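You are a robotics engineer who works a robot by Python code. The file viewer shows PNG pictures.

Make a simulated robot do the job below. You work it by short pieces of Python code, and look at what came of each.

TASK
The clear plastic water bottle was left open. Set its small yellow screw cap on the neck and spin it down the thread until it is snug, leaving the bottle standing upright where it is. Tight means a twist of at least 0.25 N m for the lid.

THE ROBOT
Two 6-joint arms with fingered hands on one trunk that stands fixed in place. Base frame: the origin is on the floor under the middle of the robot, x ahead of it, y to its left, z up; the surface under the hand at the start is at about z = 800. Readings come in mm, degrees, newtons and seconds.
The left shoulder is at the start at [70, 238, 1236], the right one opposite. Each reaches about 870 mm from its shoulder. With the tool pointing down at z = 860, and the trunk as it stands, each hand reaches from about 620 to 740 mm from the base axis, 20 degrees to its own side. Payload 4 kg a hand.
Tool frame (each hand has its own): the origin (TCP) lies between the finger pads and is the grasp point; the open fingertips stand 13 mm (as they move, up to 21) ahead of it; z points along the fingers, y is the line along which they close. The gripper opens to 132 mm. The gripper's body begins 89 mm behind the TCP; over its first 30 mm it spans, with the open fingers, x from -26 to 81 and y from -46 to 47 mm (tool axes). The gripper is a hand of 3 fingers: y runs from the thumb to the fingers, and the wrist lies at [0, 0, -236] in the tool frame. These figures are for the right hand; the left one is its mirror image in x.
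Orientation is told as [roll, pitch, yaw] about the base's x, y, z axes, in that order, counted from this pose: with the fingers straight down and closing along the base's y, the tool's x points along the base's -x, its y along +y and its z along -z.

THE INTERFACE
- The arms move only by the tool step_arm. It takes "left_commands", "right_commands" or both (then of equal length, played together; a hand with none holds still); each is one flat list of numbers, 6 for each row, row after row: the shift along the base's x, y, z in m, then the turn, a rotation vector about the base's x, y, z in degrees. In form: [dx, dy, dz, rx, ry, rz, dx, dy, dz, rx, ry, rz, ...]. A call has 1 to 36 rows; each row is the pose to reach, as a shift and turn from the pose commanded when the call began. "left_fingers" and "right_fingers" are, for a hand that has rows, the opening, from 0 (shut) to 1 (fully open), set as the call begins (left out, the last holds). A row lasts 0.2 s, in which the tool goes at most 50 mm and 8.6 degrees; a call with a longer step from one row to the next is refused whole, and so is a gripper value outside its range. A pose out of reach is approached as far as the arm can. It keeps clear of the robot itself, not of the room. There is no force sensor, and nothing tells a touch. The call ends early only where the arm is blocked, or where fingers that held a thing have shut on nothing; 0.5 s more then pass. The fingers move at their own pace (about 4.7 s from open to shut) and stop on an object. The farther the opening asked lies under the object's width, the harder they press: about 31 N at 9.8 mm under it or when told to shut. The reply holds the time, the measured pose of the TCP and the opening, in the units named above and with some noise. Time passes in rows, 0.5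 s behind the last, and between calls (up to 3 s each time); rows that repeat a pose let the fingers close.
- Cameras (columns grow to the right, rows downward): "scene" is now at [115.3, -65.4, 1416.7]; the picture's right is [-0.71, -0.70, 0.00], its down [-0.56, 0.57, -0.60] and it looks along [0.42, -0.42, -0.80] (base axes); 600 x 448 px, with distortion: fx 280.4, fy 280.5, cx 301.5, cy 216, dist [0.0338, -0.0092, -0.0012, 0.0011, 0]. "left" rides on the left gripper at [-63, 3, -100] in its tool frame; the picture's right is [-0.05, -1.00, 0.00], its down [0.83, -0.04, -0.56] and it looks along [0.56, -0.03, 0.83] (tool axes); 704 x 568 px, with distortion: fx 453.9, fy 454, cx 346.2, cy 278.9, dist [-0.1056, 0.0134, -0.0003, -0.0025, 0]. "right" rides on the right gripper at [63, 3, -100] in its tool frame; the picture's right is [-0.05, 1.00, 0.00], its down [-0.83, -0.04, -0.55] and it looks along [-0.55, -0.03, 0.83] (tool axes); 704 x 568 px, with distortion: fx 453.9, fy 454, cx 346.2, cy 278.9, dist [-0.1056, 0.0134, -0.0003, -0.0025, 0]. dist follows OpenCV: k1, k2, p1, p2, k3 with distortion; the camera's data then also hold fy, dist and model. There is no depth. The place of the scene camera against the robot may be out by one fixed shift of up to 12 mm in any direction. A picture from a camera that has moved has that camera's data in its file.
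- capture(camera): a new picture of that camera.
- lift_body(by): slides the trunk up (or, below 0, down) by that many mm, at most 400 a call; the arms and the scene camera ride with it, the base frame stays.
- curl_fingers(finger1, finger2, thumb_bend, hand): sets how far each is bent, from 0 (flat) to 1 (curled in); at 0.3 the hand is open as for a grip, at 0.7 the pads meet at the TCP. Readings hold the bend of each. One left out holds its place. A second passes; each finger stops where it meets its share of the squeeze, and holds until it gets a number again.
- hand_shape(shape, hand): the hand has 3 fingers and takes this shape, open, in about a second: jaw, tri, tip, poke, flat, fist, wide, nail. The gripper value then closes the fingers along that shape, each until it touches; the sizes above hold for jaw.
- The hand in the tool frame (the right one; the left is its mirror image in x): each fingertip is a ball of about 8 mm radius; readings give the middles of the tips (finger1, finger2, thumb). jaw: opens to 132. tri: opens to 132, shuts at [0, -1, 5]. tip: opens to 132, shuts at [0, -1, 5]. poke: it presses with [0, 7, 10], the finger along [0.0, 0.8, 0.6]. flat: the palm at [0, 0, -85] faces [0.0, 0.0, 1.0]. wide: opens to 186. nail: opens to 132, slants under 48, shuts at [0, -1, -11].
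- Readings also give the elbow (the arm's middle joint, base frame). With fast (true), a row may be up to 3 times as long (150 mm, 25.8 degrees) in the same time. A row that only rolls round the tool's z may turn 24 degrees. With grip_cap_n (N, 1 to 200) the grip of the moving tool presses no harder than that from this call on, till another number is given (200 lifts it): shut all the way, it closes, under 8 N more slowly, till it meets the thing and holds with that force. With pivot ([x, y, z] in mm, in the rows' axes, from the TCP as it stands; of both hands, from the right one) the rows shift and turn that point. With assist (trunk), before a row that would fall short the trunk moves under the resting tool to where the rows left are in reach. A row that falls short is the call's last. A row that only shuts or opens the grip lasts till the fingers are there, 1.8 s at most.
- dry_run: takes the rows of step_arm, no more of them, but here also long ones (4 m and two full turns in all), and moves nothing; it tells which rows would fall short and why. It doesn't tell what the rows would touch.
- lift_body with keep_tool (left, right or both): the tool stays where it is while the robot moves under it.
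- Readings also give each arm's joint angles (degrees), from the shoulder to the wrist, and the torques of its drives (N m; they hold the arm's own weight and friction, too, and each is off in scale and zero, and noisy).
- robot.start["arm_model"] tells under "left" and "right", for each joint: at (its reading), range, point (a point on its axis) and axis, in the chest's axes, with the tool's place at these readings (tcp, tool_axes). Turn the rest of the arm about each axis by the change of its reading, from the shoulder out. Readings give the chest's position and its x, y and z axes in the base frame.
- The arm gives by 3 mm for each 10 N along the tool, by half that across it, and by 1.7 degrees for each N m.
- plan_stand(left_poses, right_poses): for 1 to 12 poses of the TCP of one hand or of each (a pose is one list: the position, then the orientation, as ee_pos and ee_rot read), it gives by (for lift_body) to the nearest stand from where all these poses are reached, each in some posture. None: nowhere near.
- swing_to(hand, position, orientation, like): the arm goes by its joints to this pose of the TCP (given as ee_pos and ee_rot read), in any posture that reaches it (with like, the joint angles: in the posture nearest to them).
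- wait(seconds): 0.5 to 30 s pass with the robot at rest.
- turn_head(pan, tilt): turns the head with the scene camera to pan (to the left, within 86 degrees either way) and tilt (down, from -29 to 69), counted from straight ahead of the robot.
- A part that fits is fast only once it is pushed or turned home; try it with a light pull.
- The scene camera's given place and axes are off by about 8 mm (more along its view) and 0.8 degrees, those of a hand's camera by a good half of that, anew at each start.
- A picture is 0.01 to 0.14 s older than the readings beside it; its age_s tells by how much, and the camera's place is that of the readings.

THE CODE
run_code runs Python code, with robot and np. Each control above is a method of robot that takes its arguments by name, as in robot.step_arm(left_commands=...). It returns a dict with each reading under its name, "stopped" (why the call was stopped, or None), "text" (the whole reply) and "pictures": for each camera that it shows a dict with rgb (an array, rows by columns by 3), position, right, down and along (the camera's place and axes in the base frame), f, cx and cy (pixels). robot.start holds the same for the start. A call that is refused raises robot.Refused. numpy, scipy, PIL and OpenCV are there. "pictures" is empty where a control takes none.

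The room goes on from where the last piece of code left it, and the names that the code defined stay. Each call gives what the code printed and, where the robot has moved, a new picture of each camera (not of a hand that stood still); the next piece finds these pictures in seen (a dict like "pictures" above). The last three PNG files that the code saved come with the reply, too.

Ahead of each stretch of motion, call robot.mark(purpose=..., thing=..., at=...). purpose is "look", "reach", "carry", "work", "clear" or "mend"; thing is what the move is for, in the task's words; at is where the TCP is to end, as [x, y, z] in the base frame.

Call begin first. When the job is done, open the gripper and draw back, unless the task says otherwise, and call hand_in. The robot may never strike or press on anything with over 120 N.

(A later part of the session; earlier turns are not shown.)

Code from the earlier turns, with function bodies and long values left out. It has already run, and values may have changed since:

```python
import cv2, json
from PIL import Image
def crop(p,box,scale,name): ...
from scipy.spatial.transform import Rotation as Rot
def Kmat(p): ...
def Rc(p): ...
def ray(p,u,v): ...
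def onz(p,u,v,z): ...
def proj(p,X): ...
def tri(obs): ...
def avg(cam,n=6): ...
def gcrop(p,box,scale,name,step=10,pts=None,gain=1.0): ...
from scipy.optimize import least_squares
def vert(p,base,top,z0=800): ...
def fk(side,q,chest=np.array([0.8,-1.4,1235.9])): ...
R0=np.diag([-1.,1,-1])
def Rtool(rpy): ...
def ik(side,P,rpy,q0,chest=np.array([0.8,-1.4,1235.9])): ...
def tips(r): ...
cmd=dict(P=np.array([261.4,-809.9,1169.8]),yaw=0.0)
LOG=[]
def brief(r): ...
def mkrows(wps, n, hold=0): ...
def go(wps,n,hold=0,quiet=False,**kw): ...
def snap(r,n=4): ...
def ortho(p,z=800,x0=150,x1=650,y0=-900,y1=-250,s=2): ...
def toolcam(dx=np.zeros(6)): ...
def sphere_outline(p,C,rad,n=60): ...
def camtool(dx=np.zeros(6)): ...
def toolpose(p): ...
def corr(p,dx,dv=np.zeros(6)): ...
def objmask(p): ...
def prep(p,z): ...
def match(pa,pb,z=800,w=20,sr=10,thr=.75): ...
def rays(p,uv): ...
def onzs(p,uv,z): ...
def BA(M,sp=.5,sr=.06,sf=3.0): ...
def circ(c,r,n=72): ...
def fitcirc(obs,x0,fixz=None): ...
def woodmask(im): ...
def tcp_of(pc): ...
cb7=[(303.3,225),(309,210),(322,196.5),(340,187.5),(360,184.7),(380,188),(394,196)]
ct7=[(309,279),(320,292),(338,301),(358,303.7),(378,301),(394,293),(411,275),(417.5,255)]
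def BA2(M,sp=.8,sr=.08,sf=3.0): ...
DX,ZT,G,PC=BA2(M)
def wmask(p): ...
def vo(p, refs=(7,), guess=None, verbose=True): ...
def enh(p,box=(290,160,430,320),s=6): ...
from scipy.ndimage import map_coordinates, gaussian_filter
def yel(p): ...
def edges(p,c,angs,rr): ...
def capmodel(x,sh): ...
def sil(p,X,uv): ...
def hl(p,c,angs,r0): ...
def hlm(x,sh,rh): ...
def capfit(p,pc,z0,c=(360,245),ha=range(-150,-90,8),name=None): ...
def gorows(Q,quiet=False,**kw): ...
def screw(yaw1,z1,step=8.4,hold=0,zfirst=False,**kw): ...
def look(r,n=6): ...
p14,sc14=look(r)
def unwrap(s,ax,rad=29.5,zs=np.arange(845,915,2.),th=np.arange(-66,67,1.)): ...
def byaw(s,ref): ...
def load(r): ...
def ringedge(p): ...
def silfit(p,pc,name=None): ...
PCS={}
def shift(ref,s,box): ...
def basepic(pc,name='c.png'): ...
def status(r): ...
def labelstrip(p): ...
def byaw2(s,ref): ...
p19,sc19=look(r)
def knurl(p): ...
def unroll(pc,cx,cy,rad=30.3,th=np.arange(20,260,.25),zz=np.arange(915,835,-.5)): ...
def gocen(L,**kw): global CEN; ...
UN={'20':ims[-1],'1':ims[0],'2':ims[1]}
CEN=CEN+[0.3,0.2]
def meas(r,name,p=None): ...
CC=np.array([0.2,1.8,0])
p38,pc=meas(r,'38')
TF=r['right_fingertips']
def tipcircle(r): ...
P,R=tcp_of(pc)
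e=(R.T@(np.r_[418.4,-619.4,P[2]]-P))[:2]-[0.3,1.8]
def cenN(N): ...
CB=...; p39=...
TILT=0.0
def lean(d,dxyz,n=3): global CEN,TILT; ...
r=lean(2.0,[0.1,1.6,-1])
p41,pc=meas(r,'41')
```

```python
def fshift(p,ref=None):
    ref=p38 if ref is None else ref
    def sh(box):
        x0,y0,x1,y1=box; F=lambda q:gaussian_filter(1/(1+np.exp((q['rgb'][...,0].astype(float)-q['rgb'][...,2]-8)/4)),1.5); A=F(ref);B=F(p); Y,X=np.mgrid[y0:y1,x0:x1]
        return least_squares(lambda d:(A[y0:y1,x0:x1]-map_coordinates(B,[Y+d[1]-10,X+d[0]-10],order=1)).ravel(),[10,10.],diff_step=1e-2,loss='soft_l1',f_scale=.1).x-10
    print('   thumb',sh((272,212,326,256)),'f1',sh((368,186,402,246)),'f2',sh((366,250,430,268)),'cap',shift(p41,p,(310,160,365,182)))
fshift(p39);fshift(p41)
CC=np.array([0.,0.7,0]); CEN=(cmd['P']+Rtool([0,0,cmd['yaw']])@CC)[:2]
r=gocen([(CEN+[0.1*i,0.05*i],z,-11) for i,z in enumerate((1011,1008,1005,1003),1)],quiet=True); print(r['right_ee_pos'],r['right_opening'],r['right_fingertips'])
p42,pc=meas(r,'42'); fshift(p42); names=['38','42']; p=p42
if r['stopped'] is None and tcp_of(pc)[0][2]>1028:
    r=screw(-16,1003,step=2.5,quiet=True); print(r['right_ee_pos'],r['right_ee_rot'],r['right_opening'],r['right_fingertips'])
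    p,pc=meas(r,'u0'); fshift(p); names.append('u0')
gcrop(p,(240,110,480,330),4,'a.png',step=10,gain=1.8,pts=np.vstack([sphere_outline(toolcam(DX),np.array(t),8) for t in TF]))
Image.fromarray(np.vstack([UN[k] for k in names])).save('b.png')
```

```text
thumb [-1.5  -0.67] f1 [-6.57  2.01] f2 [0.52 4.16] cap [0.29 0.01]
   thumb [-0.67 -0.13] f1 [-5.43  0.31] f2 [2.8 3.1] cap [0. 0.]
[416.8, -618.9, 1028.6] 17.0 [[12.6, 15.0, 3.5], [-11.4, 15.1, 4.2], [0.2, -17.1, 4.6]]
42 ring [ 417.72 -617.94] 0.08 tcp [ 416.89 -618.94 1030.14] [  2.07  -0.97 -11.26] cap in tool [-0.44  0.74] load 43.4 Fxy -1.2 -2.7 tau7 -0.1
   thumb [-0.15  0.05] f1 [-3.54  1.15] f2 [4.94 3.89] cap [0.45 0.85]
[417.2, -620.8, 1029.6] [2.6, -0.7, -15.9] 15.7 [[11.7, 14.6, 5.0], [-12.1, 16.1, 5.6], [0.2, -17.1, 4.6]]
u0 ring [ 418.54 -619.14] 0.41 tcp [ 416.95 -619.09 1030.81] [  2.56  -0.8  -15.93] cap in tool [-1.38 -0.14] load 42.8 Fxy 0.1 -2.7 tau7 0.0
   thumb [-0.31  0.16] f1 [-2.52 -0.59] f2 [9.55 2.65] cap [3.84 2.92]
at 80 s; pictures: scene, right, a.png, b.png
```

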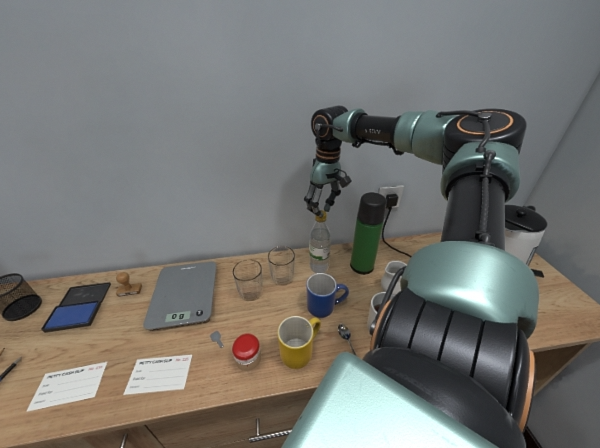

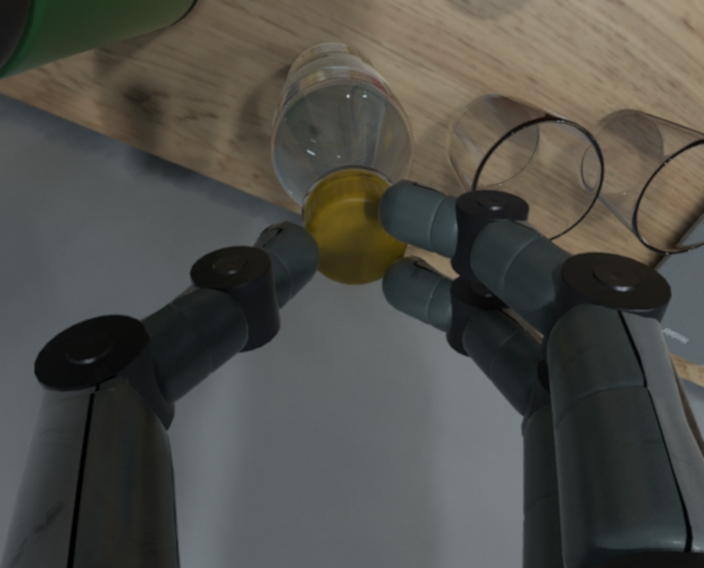

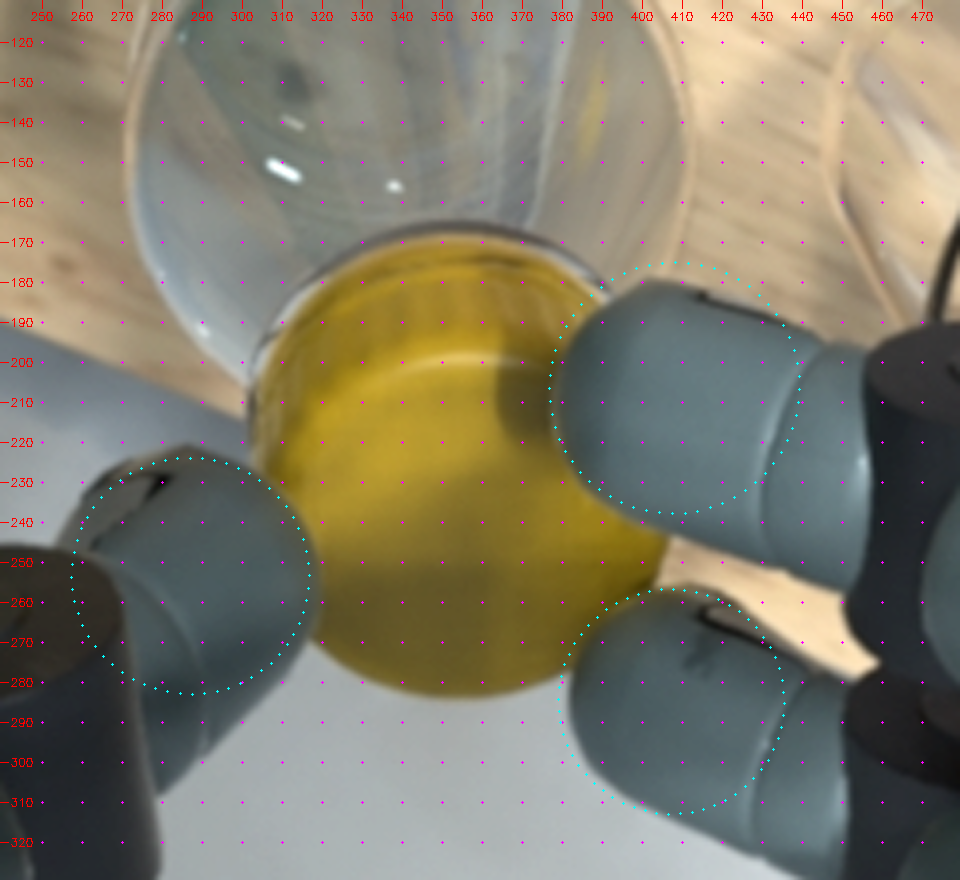

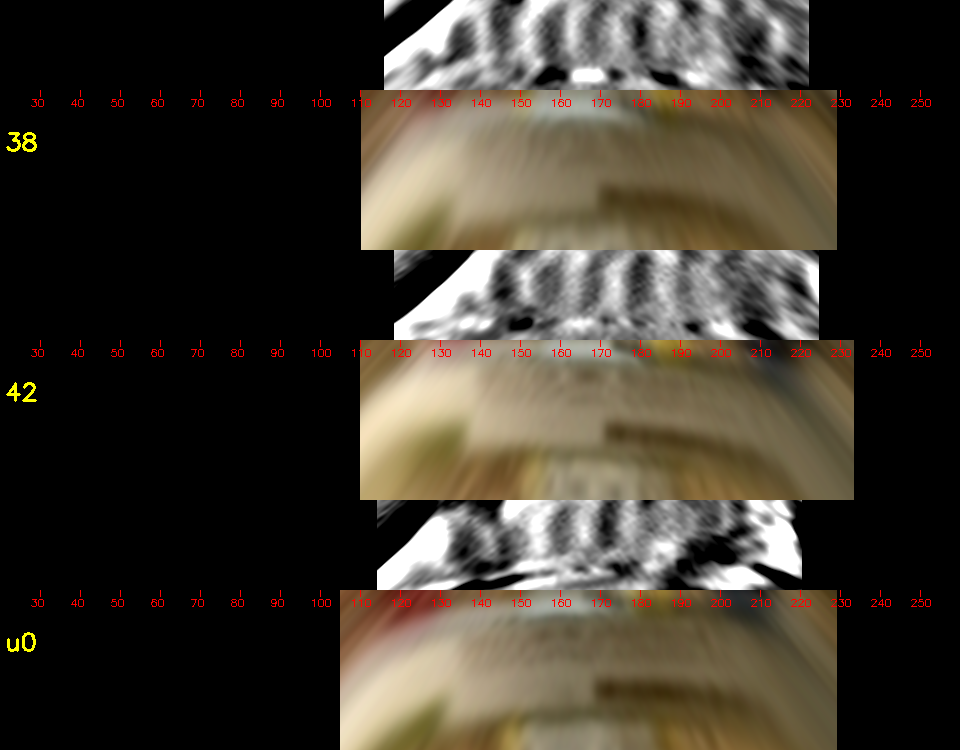

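```python
def meas(r,name,p=None):
    if p is None: p=snap(r,8)
    pc=vo(p,(0,1,2,7),verbose=False); PCS[name]=pc; P,R=tcp_of(pc)
    Y=yel(p); Y=Y/np.percentile(Y[150:300,300:410],80); best=None
    a=np.arctan2(*(pc['position'][:2]-P[:2])[::-1]); th=a+np.radians(np.arange(-25,60,4)); U=np.c_[np.cos(th),np.sin(th),0*th]
    for dx in np.arange(-6,6.1,.5):
        for dy in np.arange(-6,6.1,.5):
            c=np.array([418.3+dx,-619.5+dy,G[2]]); ui=proj(pc,c+U*15.3);uo=proj(pc,c+U*16.4)
            s=(map_coordinates(Y,[ui[:,1],ui[:,0]],order=1)-1.5*np.abs(map_coordinates(Y,[uo[:,1],uo[:,0]],order=1))).sum()
            if best is None or s>best[0]: best=(s,c)
    c0=best[1][:2]; RE=[]
    for u in U:
        rr=np.arange(14.9,16.8,.03); uv=proj(pc,best[1]+np.outer(rr,u)); v=map_coordinates(Y,[uv[:,1],uv[:,0]],order=3); RE.append(uv[np.argmin(np.gradient(v))])
    f=least_squares(lambda y:np.linalg.norm(onzs(pc,RE,G[2])[:,:2]-y,axis=1)-15.85,c0,loss='cauchy',f_scale=.2); c0=f.x
    t=r['right_joint torques']; top=(R.T@(np.r_[c0,1019]-P))
    print(name,'ring',c0,f.fun.std().round(2),'tcp',P,Rot.from_matrix(R@R0).as_euler('xyz',degrees=True),'cap in tool',top,'load',load(r),'Fxy',round(-(t[5]+.18)/.23,1),round((t[4]-.22)/.23,1),'tau7',t[6])
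    u=unroll(pc,*c0); cv2.putText(u,name,(5,60),0,.8,(255,255,0),2)
    T,Z=np.meshgrid(np.radians(np.arange(20,260,.25)),np.arange(1020,1002,-.2)); uv=proj(pc,np.c_[c0[0]+15.3*np.cos(T.ravel()),c0[1]+15.3*np.sin(T.ravel()),Z.ravel()])
    g=map_coordinates(p['rgb'][...,:2].mean(2),[uv[:,1],uv[:,0]],order=3).reshape(T.shape); k=np.clip(128+(g/gaussian_filter(g,(0,25))-1)*2500,0,255)*(np.cos(T-a)>.6)
    UN[name]=np.vstack([np.repeat(k[...,None],3,2).astype(np.uint8),u]); pc['top']=top; pc['c0']=c0; return p,pc
pu0=p; meas(r,'u0',pu0)
r=lean(3.0,[-0.1,-0.5,0])
p43,pc=meas(r,'43'); fshift(p43)
gcrop(p43,(240,110,480,330),4,'a.png',step=10,gain=1.8,pts=np.vstack([sphere_outline(toolcam(DX),np.array(t),8) for t in TF]))
s=avg('scene',8); gcrop(s,(295,180,350,240),14,'b.png',gain=1.5)
```

```text
u0 ring [ 419.08 -617.13] 0.08 tcp [ 416.95 -619.09 1030.81] [  2.56  -0.8  -15.93] cap in tool [-1.34  1.94 11.93] load 42.8 Fxy 0.1 -2.7 tau7 0.0
t 81.0 stopped None cmd [ 419.7  -623.17 1003.  ] -16.0
   right_ee_pos [415.7, -618.4, 1029.8]
   right_ee_rot [6.4, -0.7, -15.8]
   right_opening 18.2
   right_bend [0.59, 0.58, 0.65]
   right_fingertips [[11.8, 24.8, 7.6], [-11.9, 26.1, 8.0], [0.2, -17.1, 4.6]]
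   right_joint angles [-9.4, 101.0, 0.0, 77.2, -70.5, 82.3, 92.4]
   right_joint torques [-6.94, -1.29, -1.73, 0.87, -2.1, -0.31, -0.1]
   chest position [-3.4, 5.5, 1235.7]
43 ring [ 421.42 -614.56] 0.63 tcp [ 416.72 -618.33 1030.81] [  6.62  -0.89 -15.82] cap in tool [-3.31  3.51 12.35] load 42.0 Fxy 0.6 -10.1 tau7 -0.1
   thumb [-5.82  3.3 ] f1 [38.26 -6.92] f2 [44.88 -2.14] cap [8.   1.44]
at 81 s; pictures: scene, right, a.png, b.png
```

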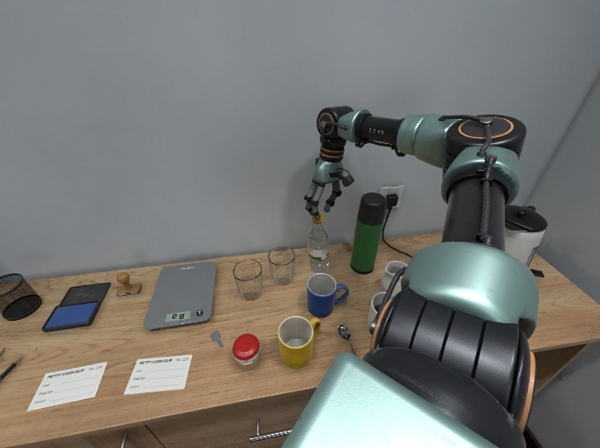

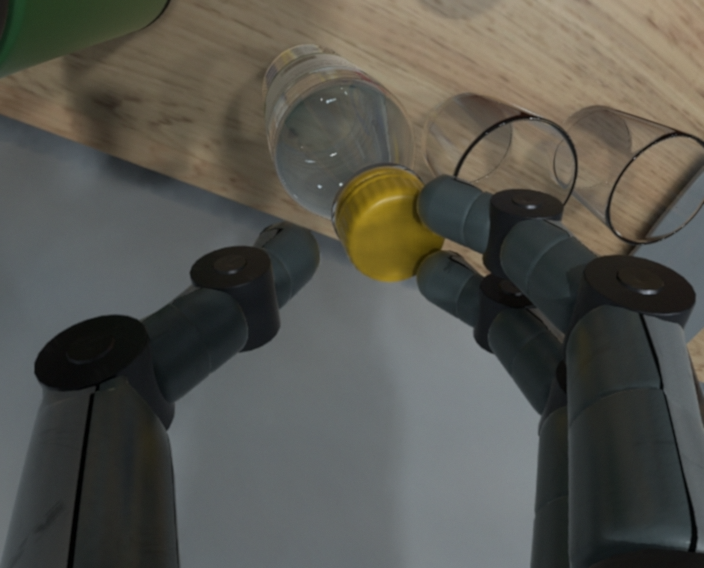

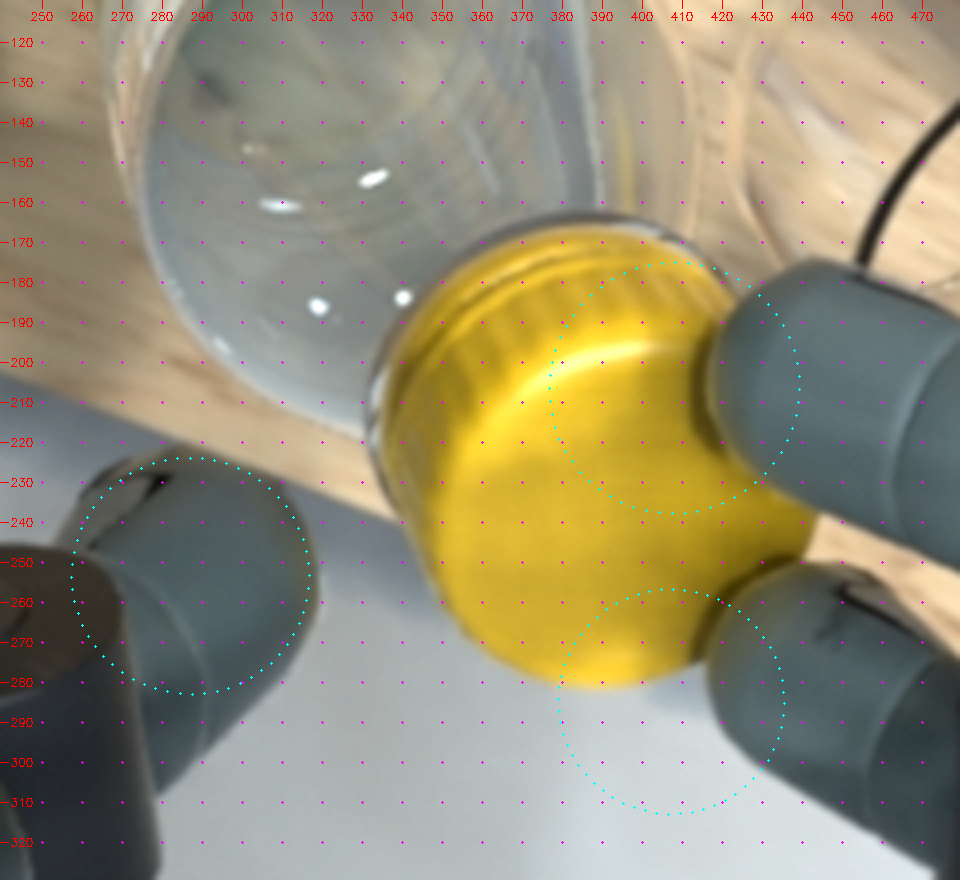

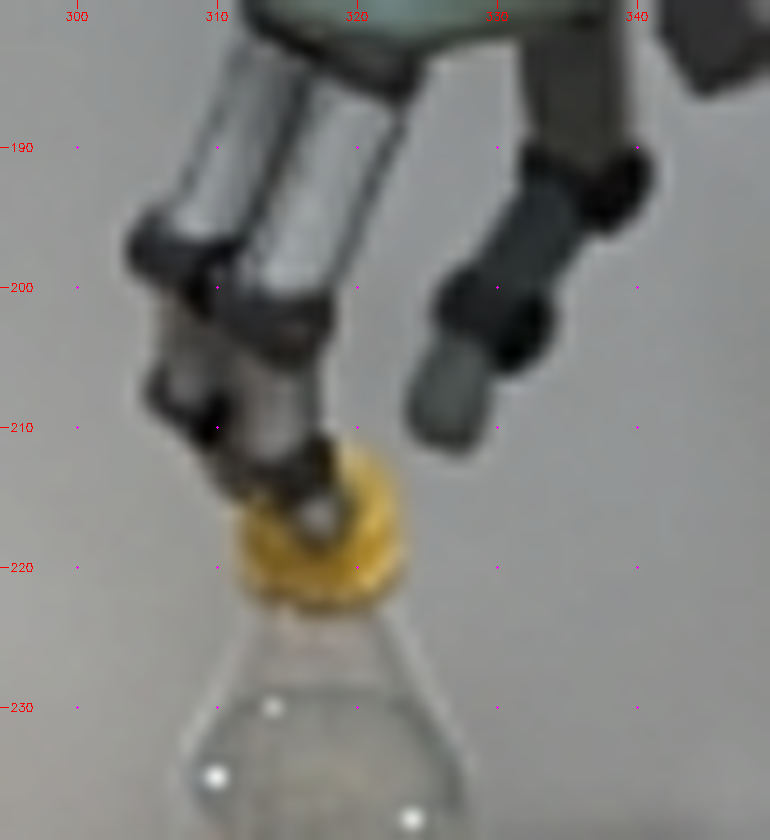

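```python
robot.mark(purpose="mend",thing="water bottle",at=[418,-626,1036])
r=gocen([(CEN+d,z,-16) for d,z in [((-.7,-2),1012),((-1.4,-3.5),1018),((-1.8,-4),1022),((-1.8,-4),1025),((-1.8,-3.5),1027.5),((-1.6,-3),1030),((-1.4,-2.5),1033),((-1,-2),1036),((-1,-2),1037)]])
p44,pc=meas(r,'44'); basepic(pc)
gcrop(p44,(240,110,480,330),4,'a.png',step=10,gain=1.8)
Image.fromarray(np.vstack([UN[k] for k in ('25','38','44')])).save('b.png')
```

```text
t 83.3 stopped None cmd [ 418.7  -625.17 1037.  ] -16.0
   right_ee_pos [418.0, -624.8, 1038.7]
   right_ee_rot [4.9, 0.0, -15.9]
   right_opening 16.4
   right_bend [0.65, 0.65, 0.65]
   right_fingertips [[11.7, 16.0, 4.9], [-11.2, 16.0, 5.5], [0.2, -17.1, 4.6]]
   right_joint angles [-7.1, 101.4, 0.0, 78.3, -72.5, 84.9, 94.0]
   right_joint torques [9.03, 13.86, -1.48, -1.82, 0.42, -0.14, 0.1]
   chest position [1.5, -0.7, 1235.1]
44 ring [ 418.11 -619.79] 0.14 tcp [ 417.16 -624.64 1039.67] [  4.94  -0.06 -15.88] cap in tool [ 0.43  3.13 21.02] load -0.8 Fxy -0.2 0.9 tau7 0.1
at 83 s; pictures: scene, right, left, c.png, a.png, b.png
```

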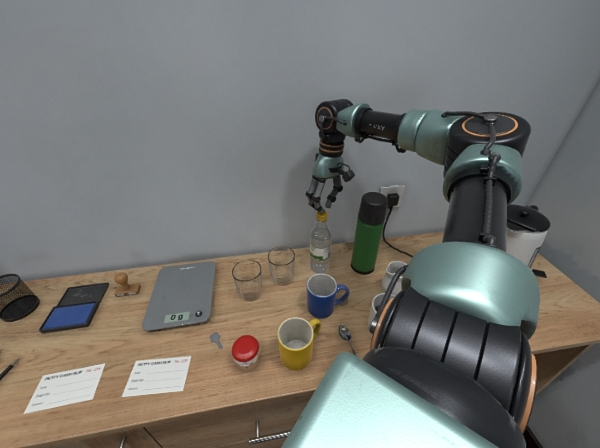

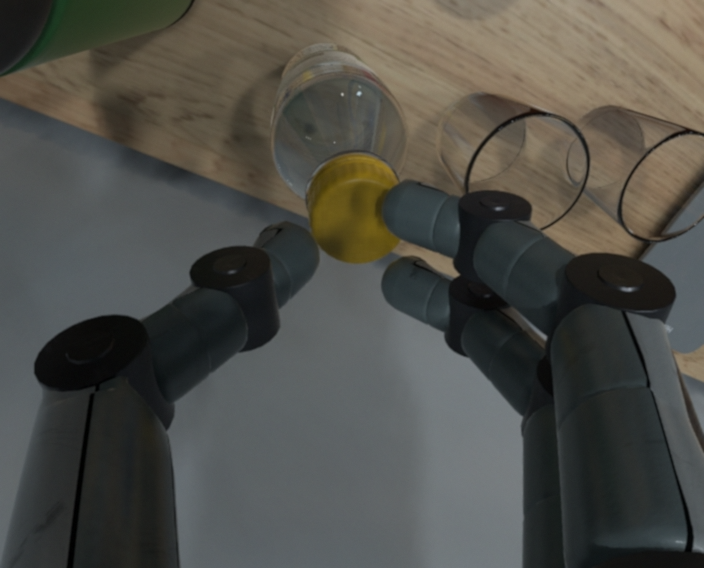

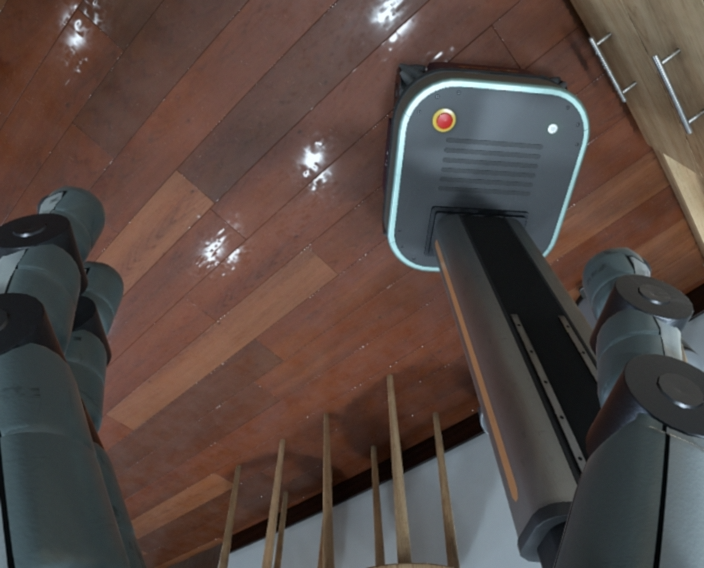

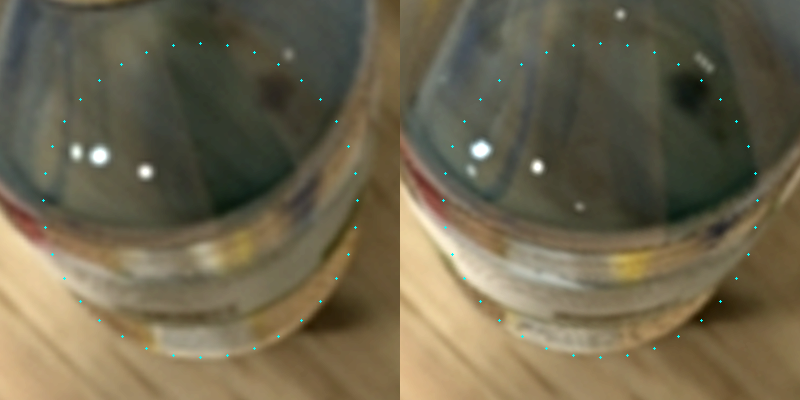

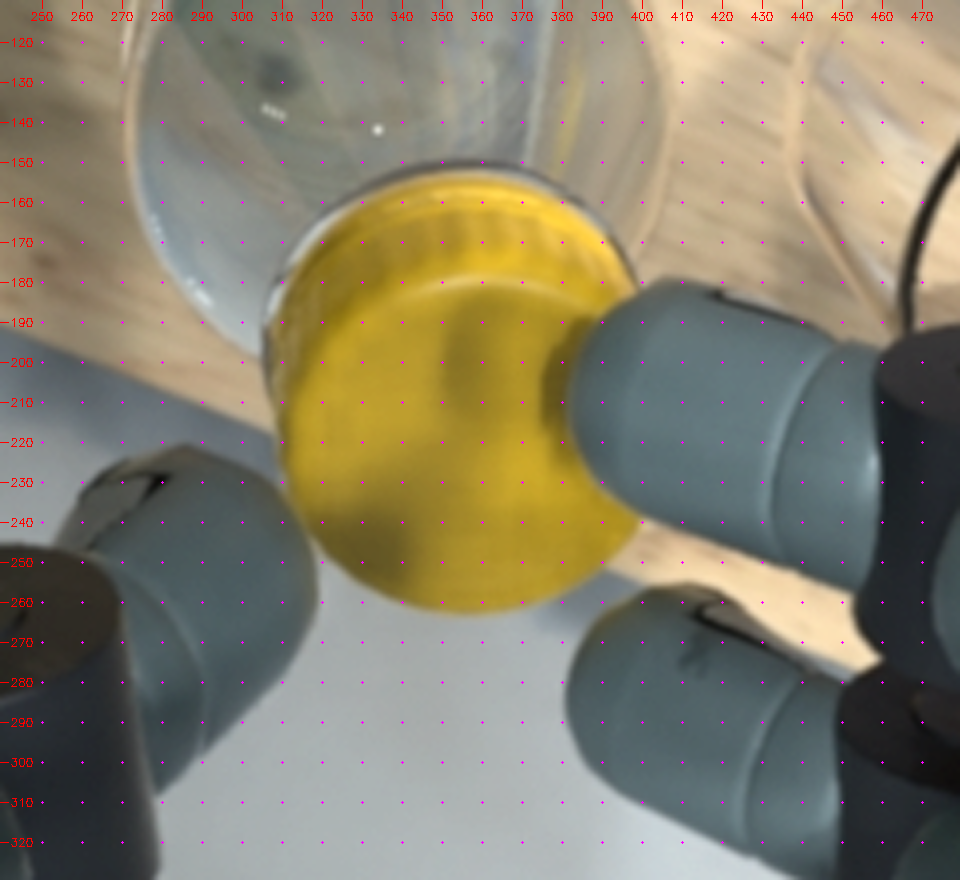

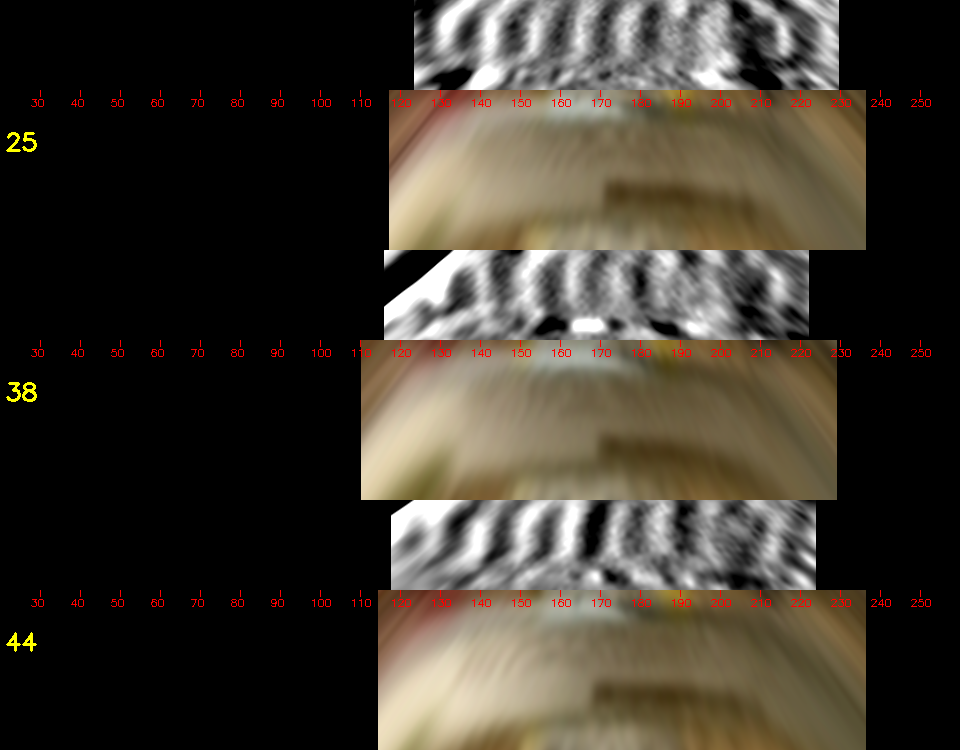

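```python
robot.mark(purpose="reach",thing="yellow screw cap",at=[419,-622,1020])
P,R=tcp_of(pc); Rl=Rtool([0,0,-16]); tgt=np.r_[418.25,-619.6,1020.6]-Rl@[0.6,2.3,0]
# usual offset of the reached pose from the commanded one, coming down
D=tgt-np.array([-0.5,0.7,3.0])-cmd['P']; print(tgt,D)
ax=np.array([np.cos(np.radians(-16)),np.sin(np.radians(-16)),0]); rows=[]
for u,w in [(.2,0),(.5,0.02),(.8,.08),(1,.25),(1,.55),(1,.85),(1,1),(1,1)]: rows+=[float(v) for v in np.r_[D[:2]*u/1000,D[2]*w/1000,-ax*TILT*u]]
r=robot.step_arm(right_commands=rows,right_fingers=0.28); cmd['P']=cmd['P']+D; TILT=0; brief(r)
p45,pc=meas(r,'45'); print(tipcircle(r))
```

```text
[ 418.19 -621.98 1020.6 ] [ -0.01   2.49 -19.4 ]
t 85.0 stopped None cmd [ 418.69 -622.68 1017.6 ] -16.0
   right_ee_pos [417.5, -622.5, 1020.3]
   right_ee_rot [0.1, 0.1, -15.9]
   right_opening 36.1
   right_bend [0.59, 0.59, 0.59]
   right_fingertips [[11.4, 25.9, 5.2], [-12.2, 25.3, 4.9], [0.2, -26.8, 4.5]]
   right_joint angles [-8.6, 100.9, 0.0, 82.4, -78.1, 82.9, 98.4]
   right_joint torques [8.85, 12.7, -1.35, -1.25, 0.23, -0.16, 0.06]
   chest position [1.6, -0.4, 1235.1]
45 ring [ 418.2  -619.39] 0.13 tcp [ 417.53 -622.87 1021.22] [  0.02   0.04 -15.89] cap in tool [0.3  3.53 2.22] load 1.0 Fxy -0.1 0.0 tau7 0.06
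[ 0.23  0.73 27.53]
at 85 s; pictures: scene, right
```

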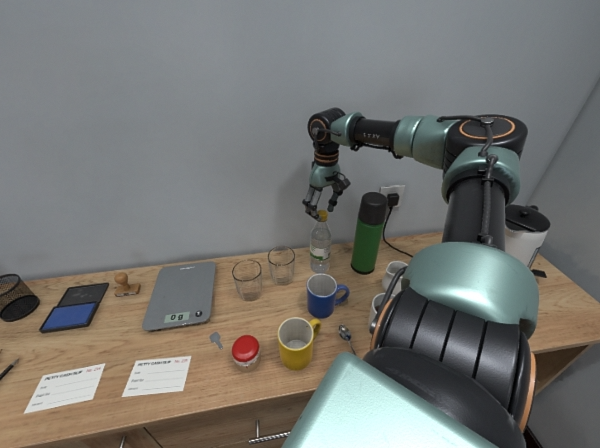

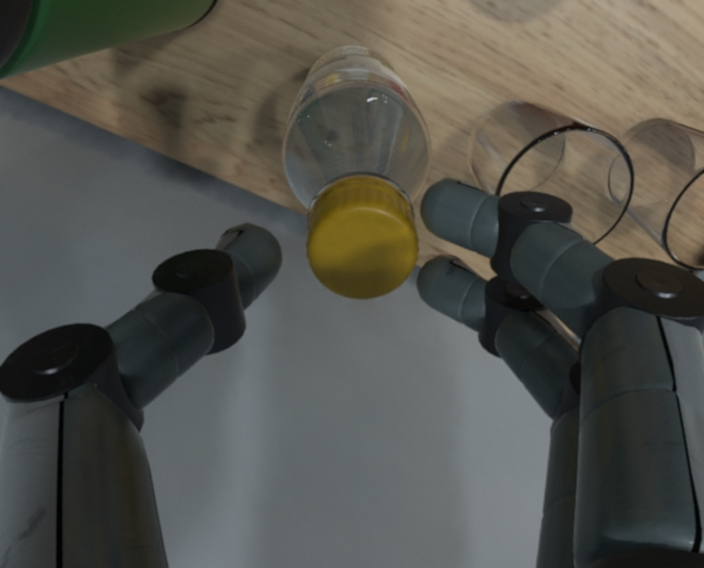

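```python
CC=np.array([0.4,2.4,0]); CB=(cmd['P']+Rtool([0,0,-16])@CC)[:2]+[0.3,0.9]
r=gocen([(CB,1016.8,-16)]*6,right_fingers=0.0)
p46,pc=meas(r,'46'); print(tipcircle(r))
gcrop(p46,(240,110,480,330),4,'a.png',step=10,gain=1.8,pts=np.vstack([cb7,ct7]))
```

```text
t 86.9 stopped None cmd [ 418.99 -621.78 1016.8 ] -16.0
   right_ee_pos [419.4, -621.9, 1017.6]
   right_ee_rot [0.1, 0.2, -15.9]
   right_opening 24.0
   right_bend [0.64, 0.63, 0.63]
   right_fingertips [[11.7, 18.7, 5.0], [-12.3, 21.0, 5.8], [0.1, -19.5, 2.3]]
   right_joint angles [-9.6, 101.5, 0.0, 82.6, -77.3, 82.0, 98.7]
   right_joint torques [10.2, 14.47, -1.11, -2.38, 0.35, -0.25, 0.07]
   chest position [1.8, -1.0, 1235.1]
46 ring [ 418.91 -618.95] 0.07 tcp [ 418.53 -621.4  1018.94] [  0.01   0.1  -15.93] cap in tool [ 0.31  2.47 -0.06] load -3.2 Fxy 0.3 0.6 tau7 0.07
[-2.01  2.   21.61]
at 87 s; pictures: scene, right, a.png
```

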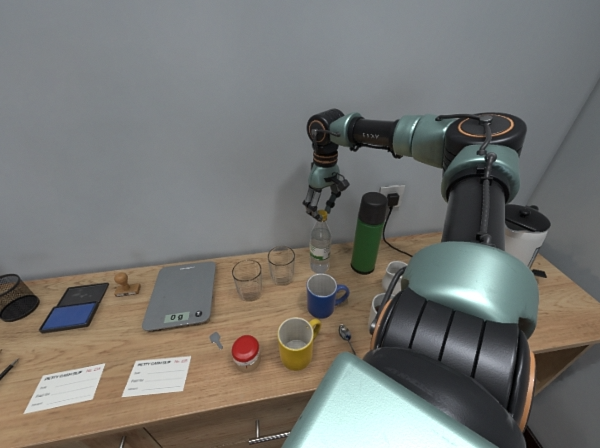

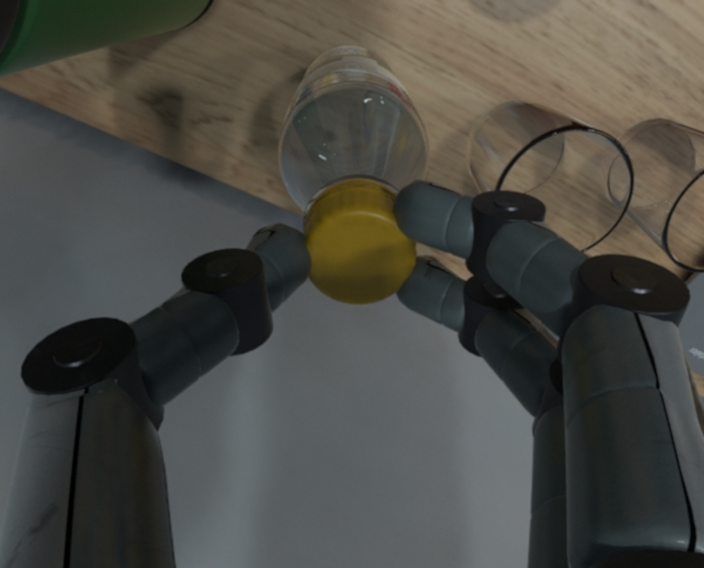

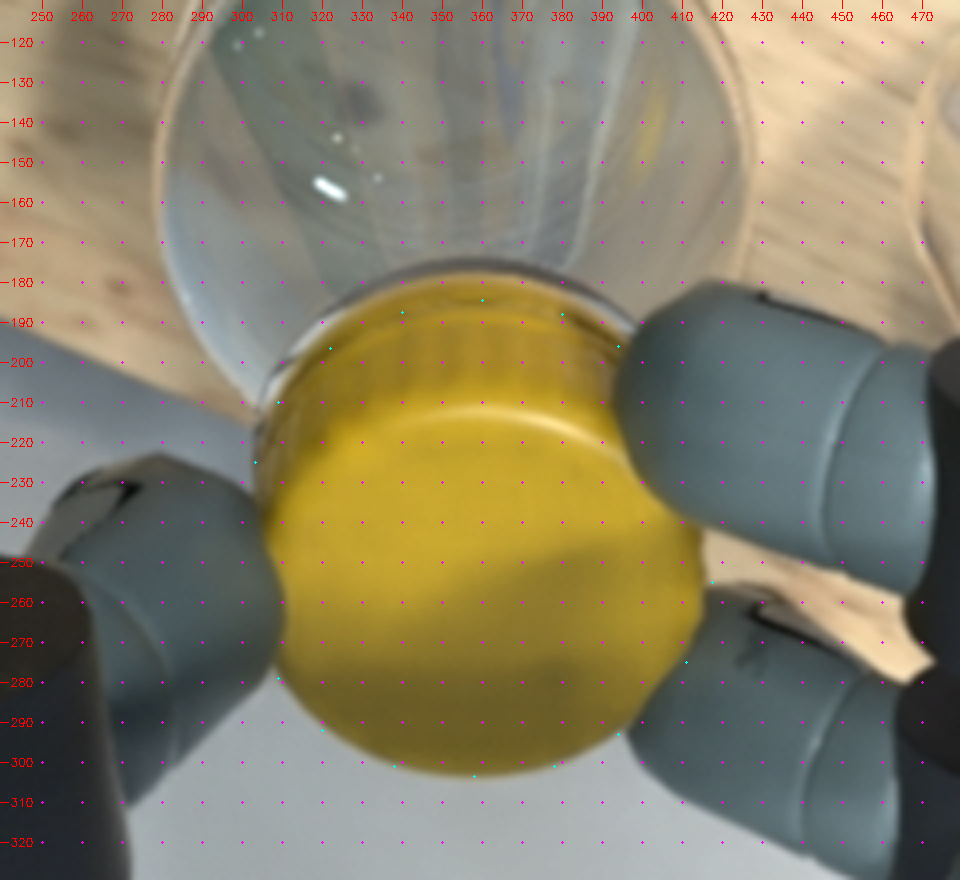

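```python
robot.mark(purpose="work",thing="yellow screw cap",at=[418,-622,1012])
CB=CB+[-0.5,-0.4]
def cenN(N): return CB+np.array([0.01,-0.05])*N
r=gocen([(cenN(N),z,y) for N,z,y in [(4,1012,-16),(18,1002,-17),(32,992,-20),(38,988,-26),(38,988,-32),(38,988,-34)]])
p47,pc=meas(r,'47'); print(tipcircle(r)); basepic(pc)
gcrop(p47,(240,110,480,340),4,'a.png',step=10,gain=1.8,pts=np.vstack([cb7,ct7]))
Image.fromarray(np.vstack([UN[k] for k in ('45','46','47')])).save('b.png')
```

```text
t 88.5 stopped None cmd [ 418.14 -623.87  988.  ] -34.0
   right_ee_pos [418.5, -620.0, 1007.4]
   right_ee_rot [0.1, -0.8, -33.4]
   right_opening 27.7
   right_bend [0.66, 0.63, 0.63]
   right_fingertips [[13.1, 16.9, 2.4], [-11.4, 19.6, 3.8], [0.1, -19.5, 2.3]]
   right_joint angles [-11.1, 100.7, 0.0, 82.4, -78.0, 79.7, 116.0]
   right_joint torques [-1.8, 2.79, -0.81, -0.62, -0.33, -0.06, 0.29]
   chest position [-1.2, 4.2, 1236.2]
47 ring [ 419.98 -618.75] 0.1 tcp [ 417.74 -620.01 1008.45] [  0.08  -0.93 -33.42] cap in tool [ -1.35   2.31 -10.53] load 29.3 Fxy -0.5 -2.4 tau7 0.29
[-1.01  1.42 20.95]
at 88 s; pictures: scene, right, left, c.png, a.png, b.png
```

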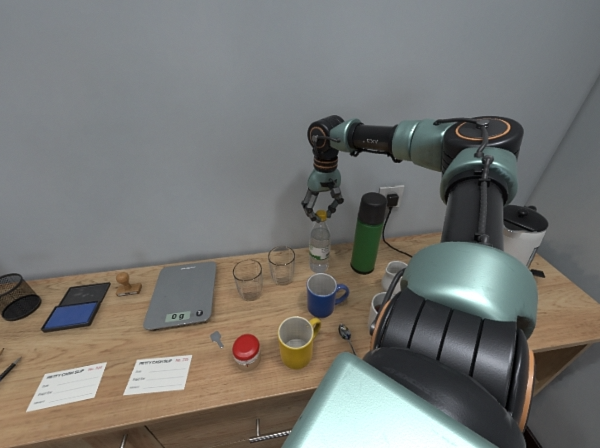

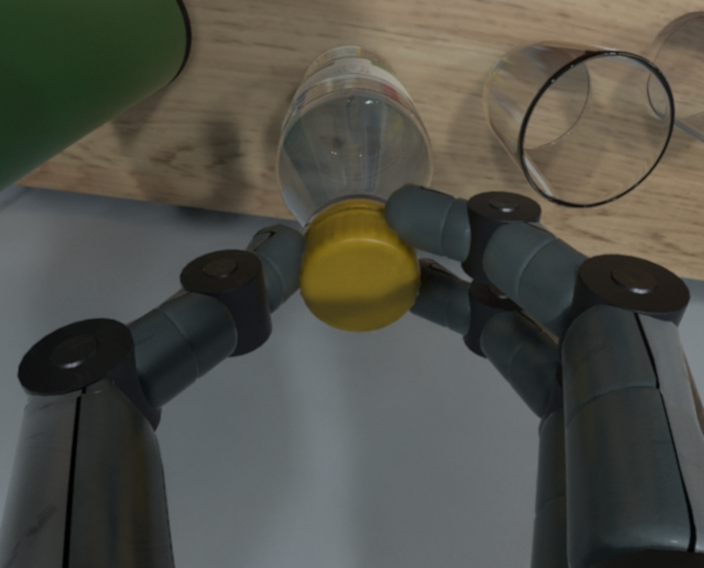

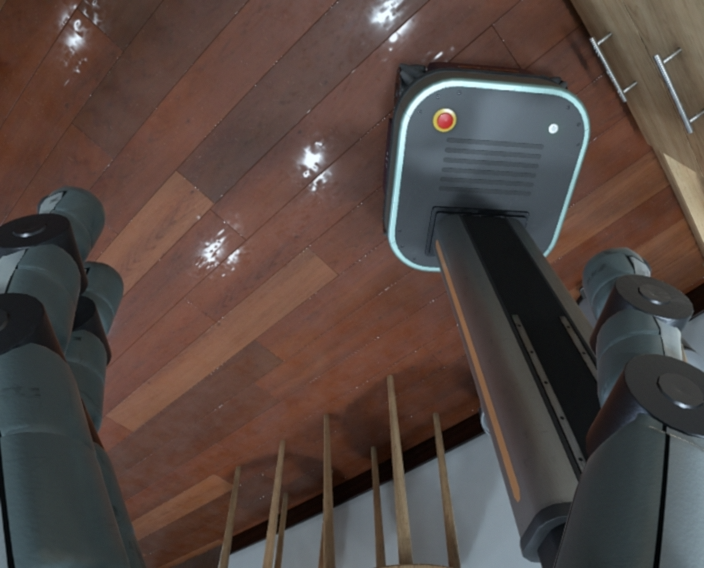

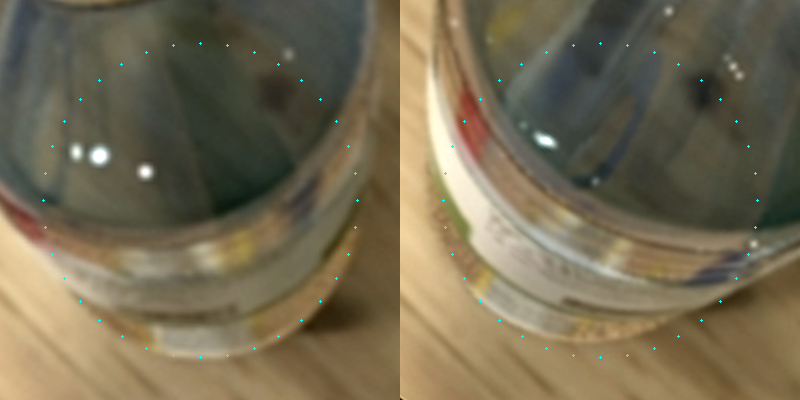

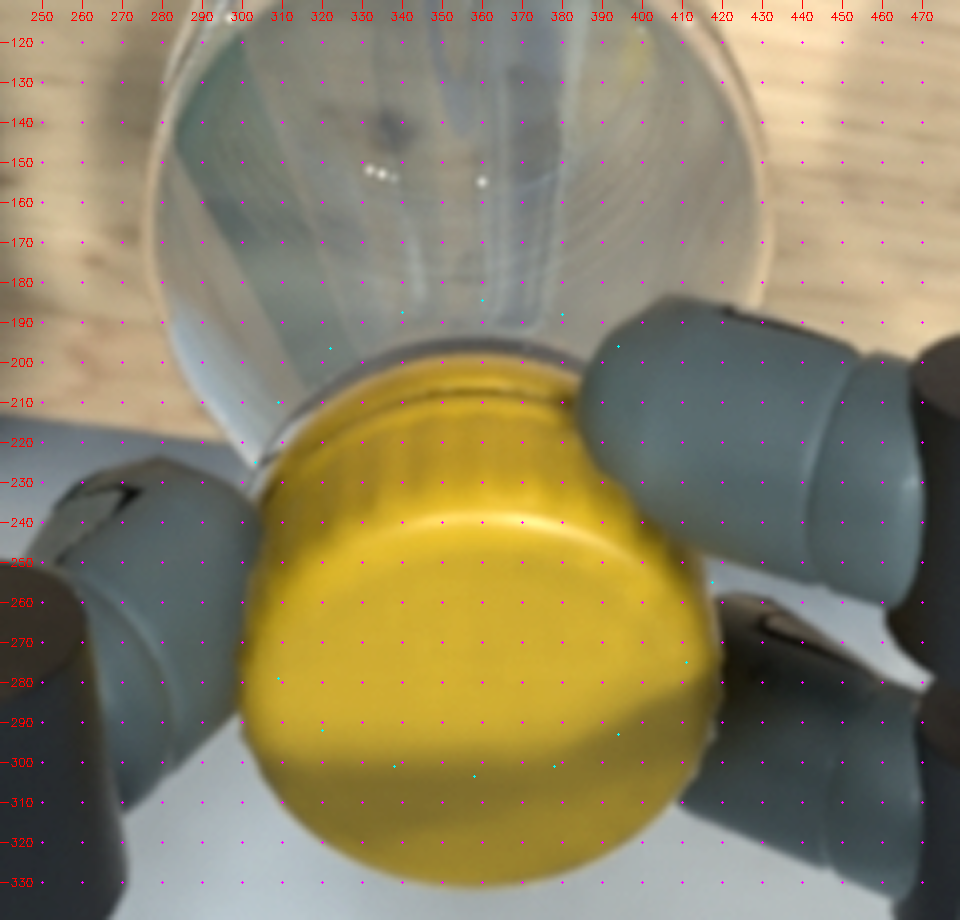

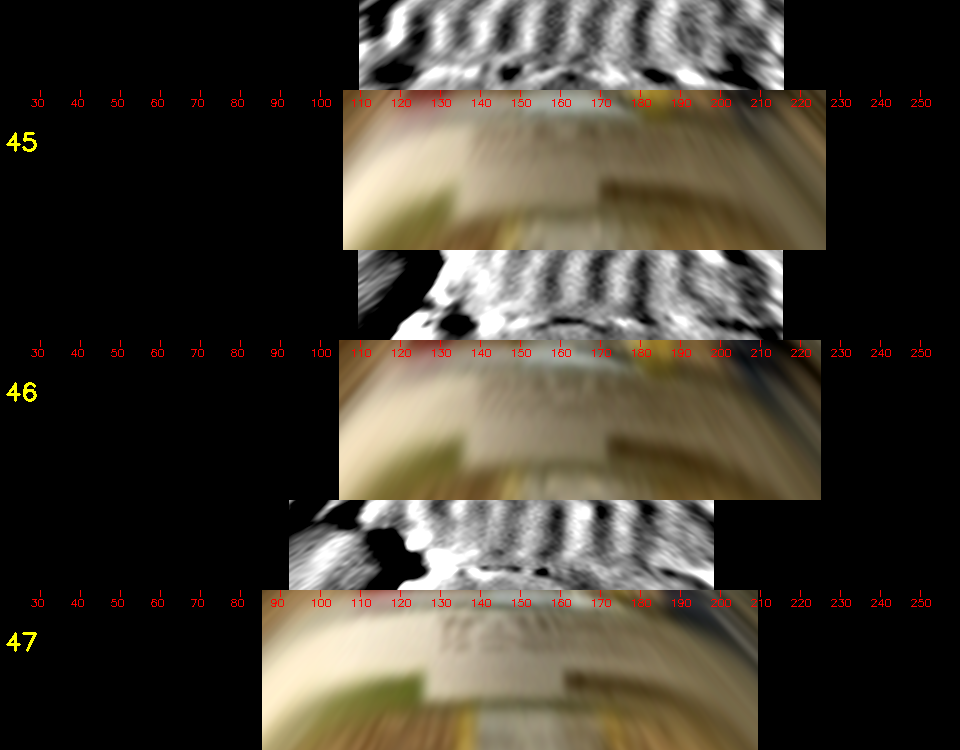

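```python
ims=[]
for s,key in ((sc19,'19'),(sc14,'14')):
    P,R=tcp_of(PCS[key]); 
    cap=(P+R@[1,2.5,0]); cap[2]=1019
    Y=yel(s)[205:228,312:332]; m=Y>0.7*Y.max(); yy,xx=np.nonzero(m); off=np.array([xx.mean()+312,yy.mean()+205])-proj(s,cap-[0,0,3])[0]; print(off)
    pts=np.vstack([proj(s,P+circ([0,0,-85],15.5,24)@R.T),proj(s,P+np.array([[x,y,-85] for x in(-26,26) for y in range(-45,46,5)])@R.T)])+off
    gcrop(s,(298,160,350,228),11,'a.png',gain=1.8,pts=pts); ims.append(np.array(Image.open('a.png')))
Image.fromarray(np.hstack(ims)).save('a.png')
for z in (934,895): print(ik('right',np.array([419,-619,z]),[0,0,-20],[-25,110,0,90,-70,70,100]))
```

```text
[-0.52  1.5 ]
[-0.74  1.18]
(array([-29.49, 106.64,   0.  ,  81.37, -68.95,  63.37, 100.72]), np.float64(2.8024808968654653e-13))
(array([-40.6 , 111.11,   0.  ,  79.37, -61.19,  53.98,  97.67]), np.float64(1.1911405470628275e-12))
at 88 s; pictures: a.png
```

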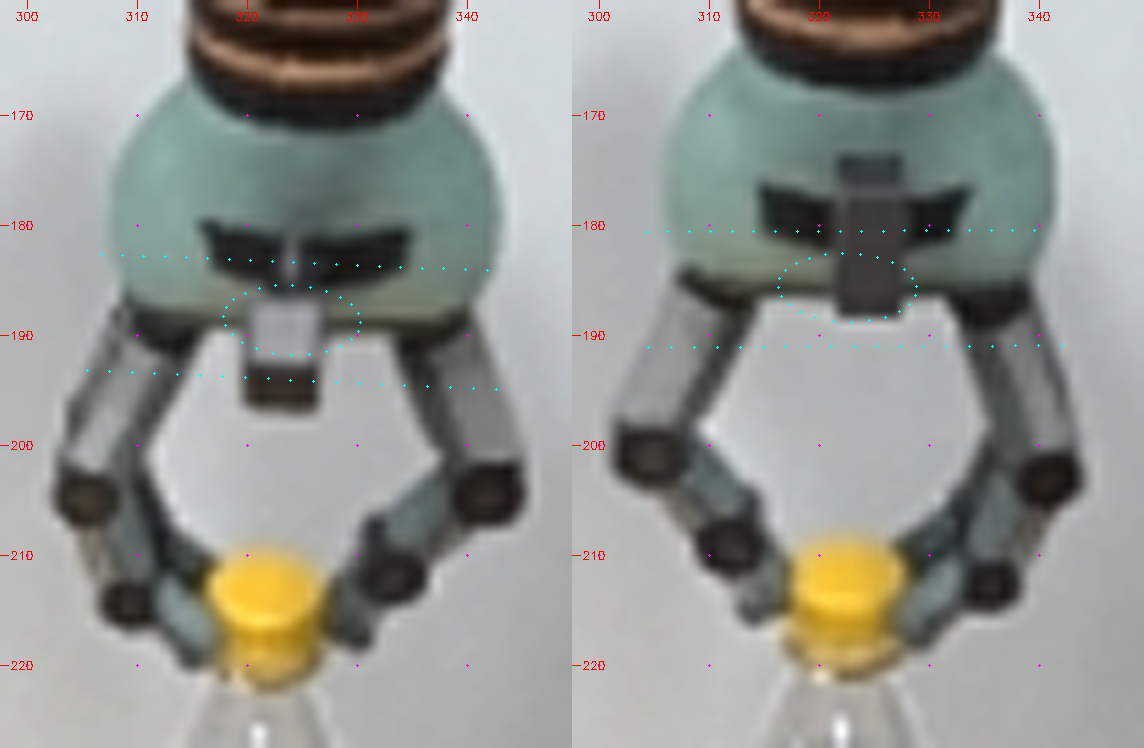

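```python
robot.mark(purpose="reach",thing="yellow screw cap",at=[420,-619,936])
C0=CEN.copy();C1=CEN+[0.9,2.2]
r=gocen([(C0+(C1-C0)*u,988+(1007.5-988)*u,-34+3*u) for u in (.15,.45,.75,.95,1)],quiet=True); print(r['right_ee_pos'],load(r),r['right_joint torques'])
x,y=cmd['P'][:2]
r=gorows([(x,y,1007.5,-31)]*4+[(x+.3,y+.4,1007,-30),(x+.7,y+1,1005,-28),(x+1,y+1.5,1002,-25),(x+1,y+1.8,999,-22)],right_fingers=0.76)
p48=snap(r,8); p48,pc=meas(r,'48',p48)
Image.fromarray(np.vstack([UN[k] for k in ('45','48')])).save('b.png')
```

```text
[419.3, -620.8, 1011.5] 1.0 [8.54, 13.05, -0.84, -2.27, -0.12, -0.04, -0.03]
t 93.9 stopped None cmd [ 420.16 -619.92  999.  ] -22.0
   right_ee_pos [419.0, -620.6, 1000.3]
   right_ee_rot [0.2, 0.0, -22.2]
   right_opening 98.9
   right_bend [0.4, 0.4, 0.4]
   right_fingertips [[12.2, 57.8, 5.5], [-12.3, 58.2, 4.8], [0.8, -58.2, 4.3]]
   right_joint angles [-11.3, 100.4, 0.0, 83.0, -78.2, 79.8, 105.2]
   right_joint torques [9.49, 13.04, -0.48, -1.64, 0.18, -0.29, 0.04]
   chest position [2.3, -0.2, 1234.7]
48 ring [ 420.58 -618.8 ] 0.09 tcp [ 419.08 -620.12 1000.84] [  0.07  -0.05 -22.18] cap in tool [ -0.91   1.8  -18.15] load -0.3 Fxy 0.5 -0.2 tau7 0.04
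at 94 s; pictures: scene, right, left, b.png
```

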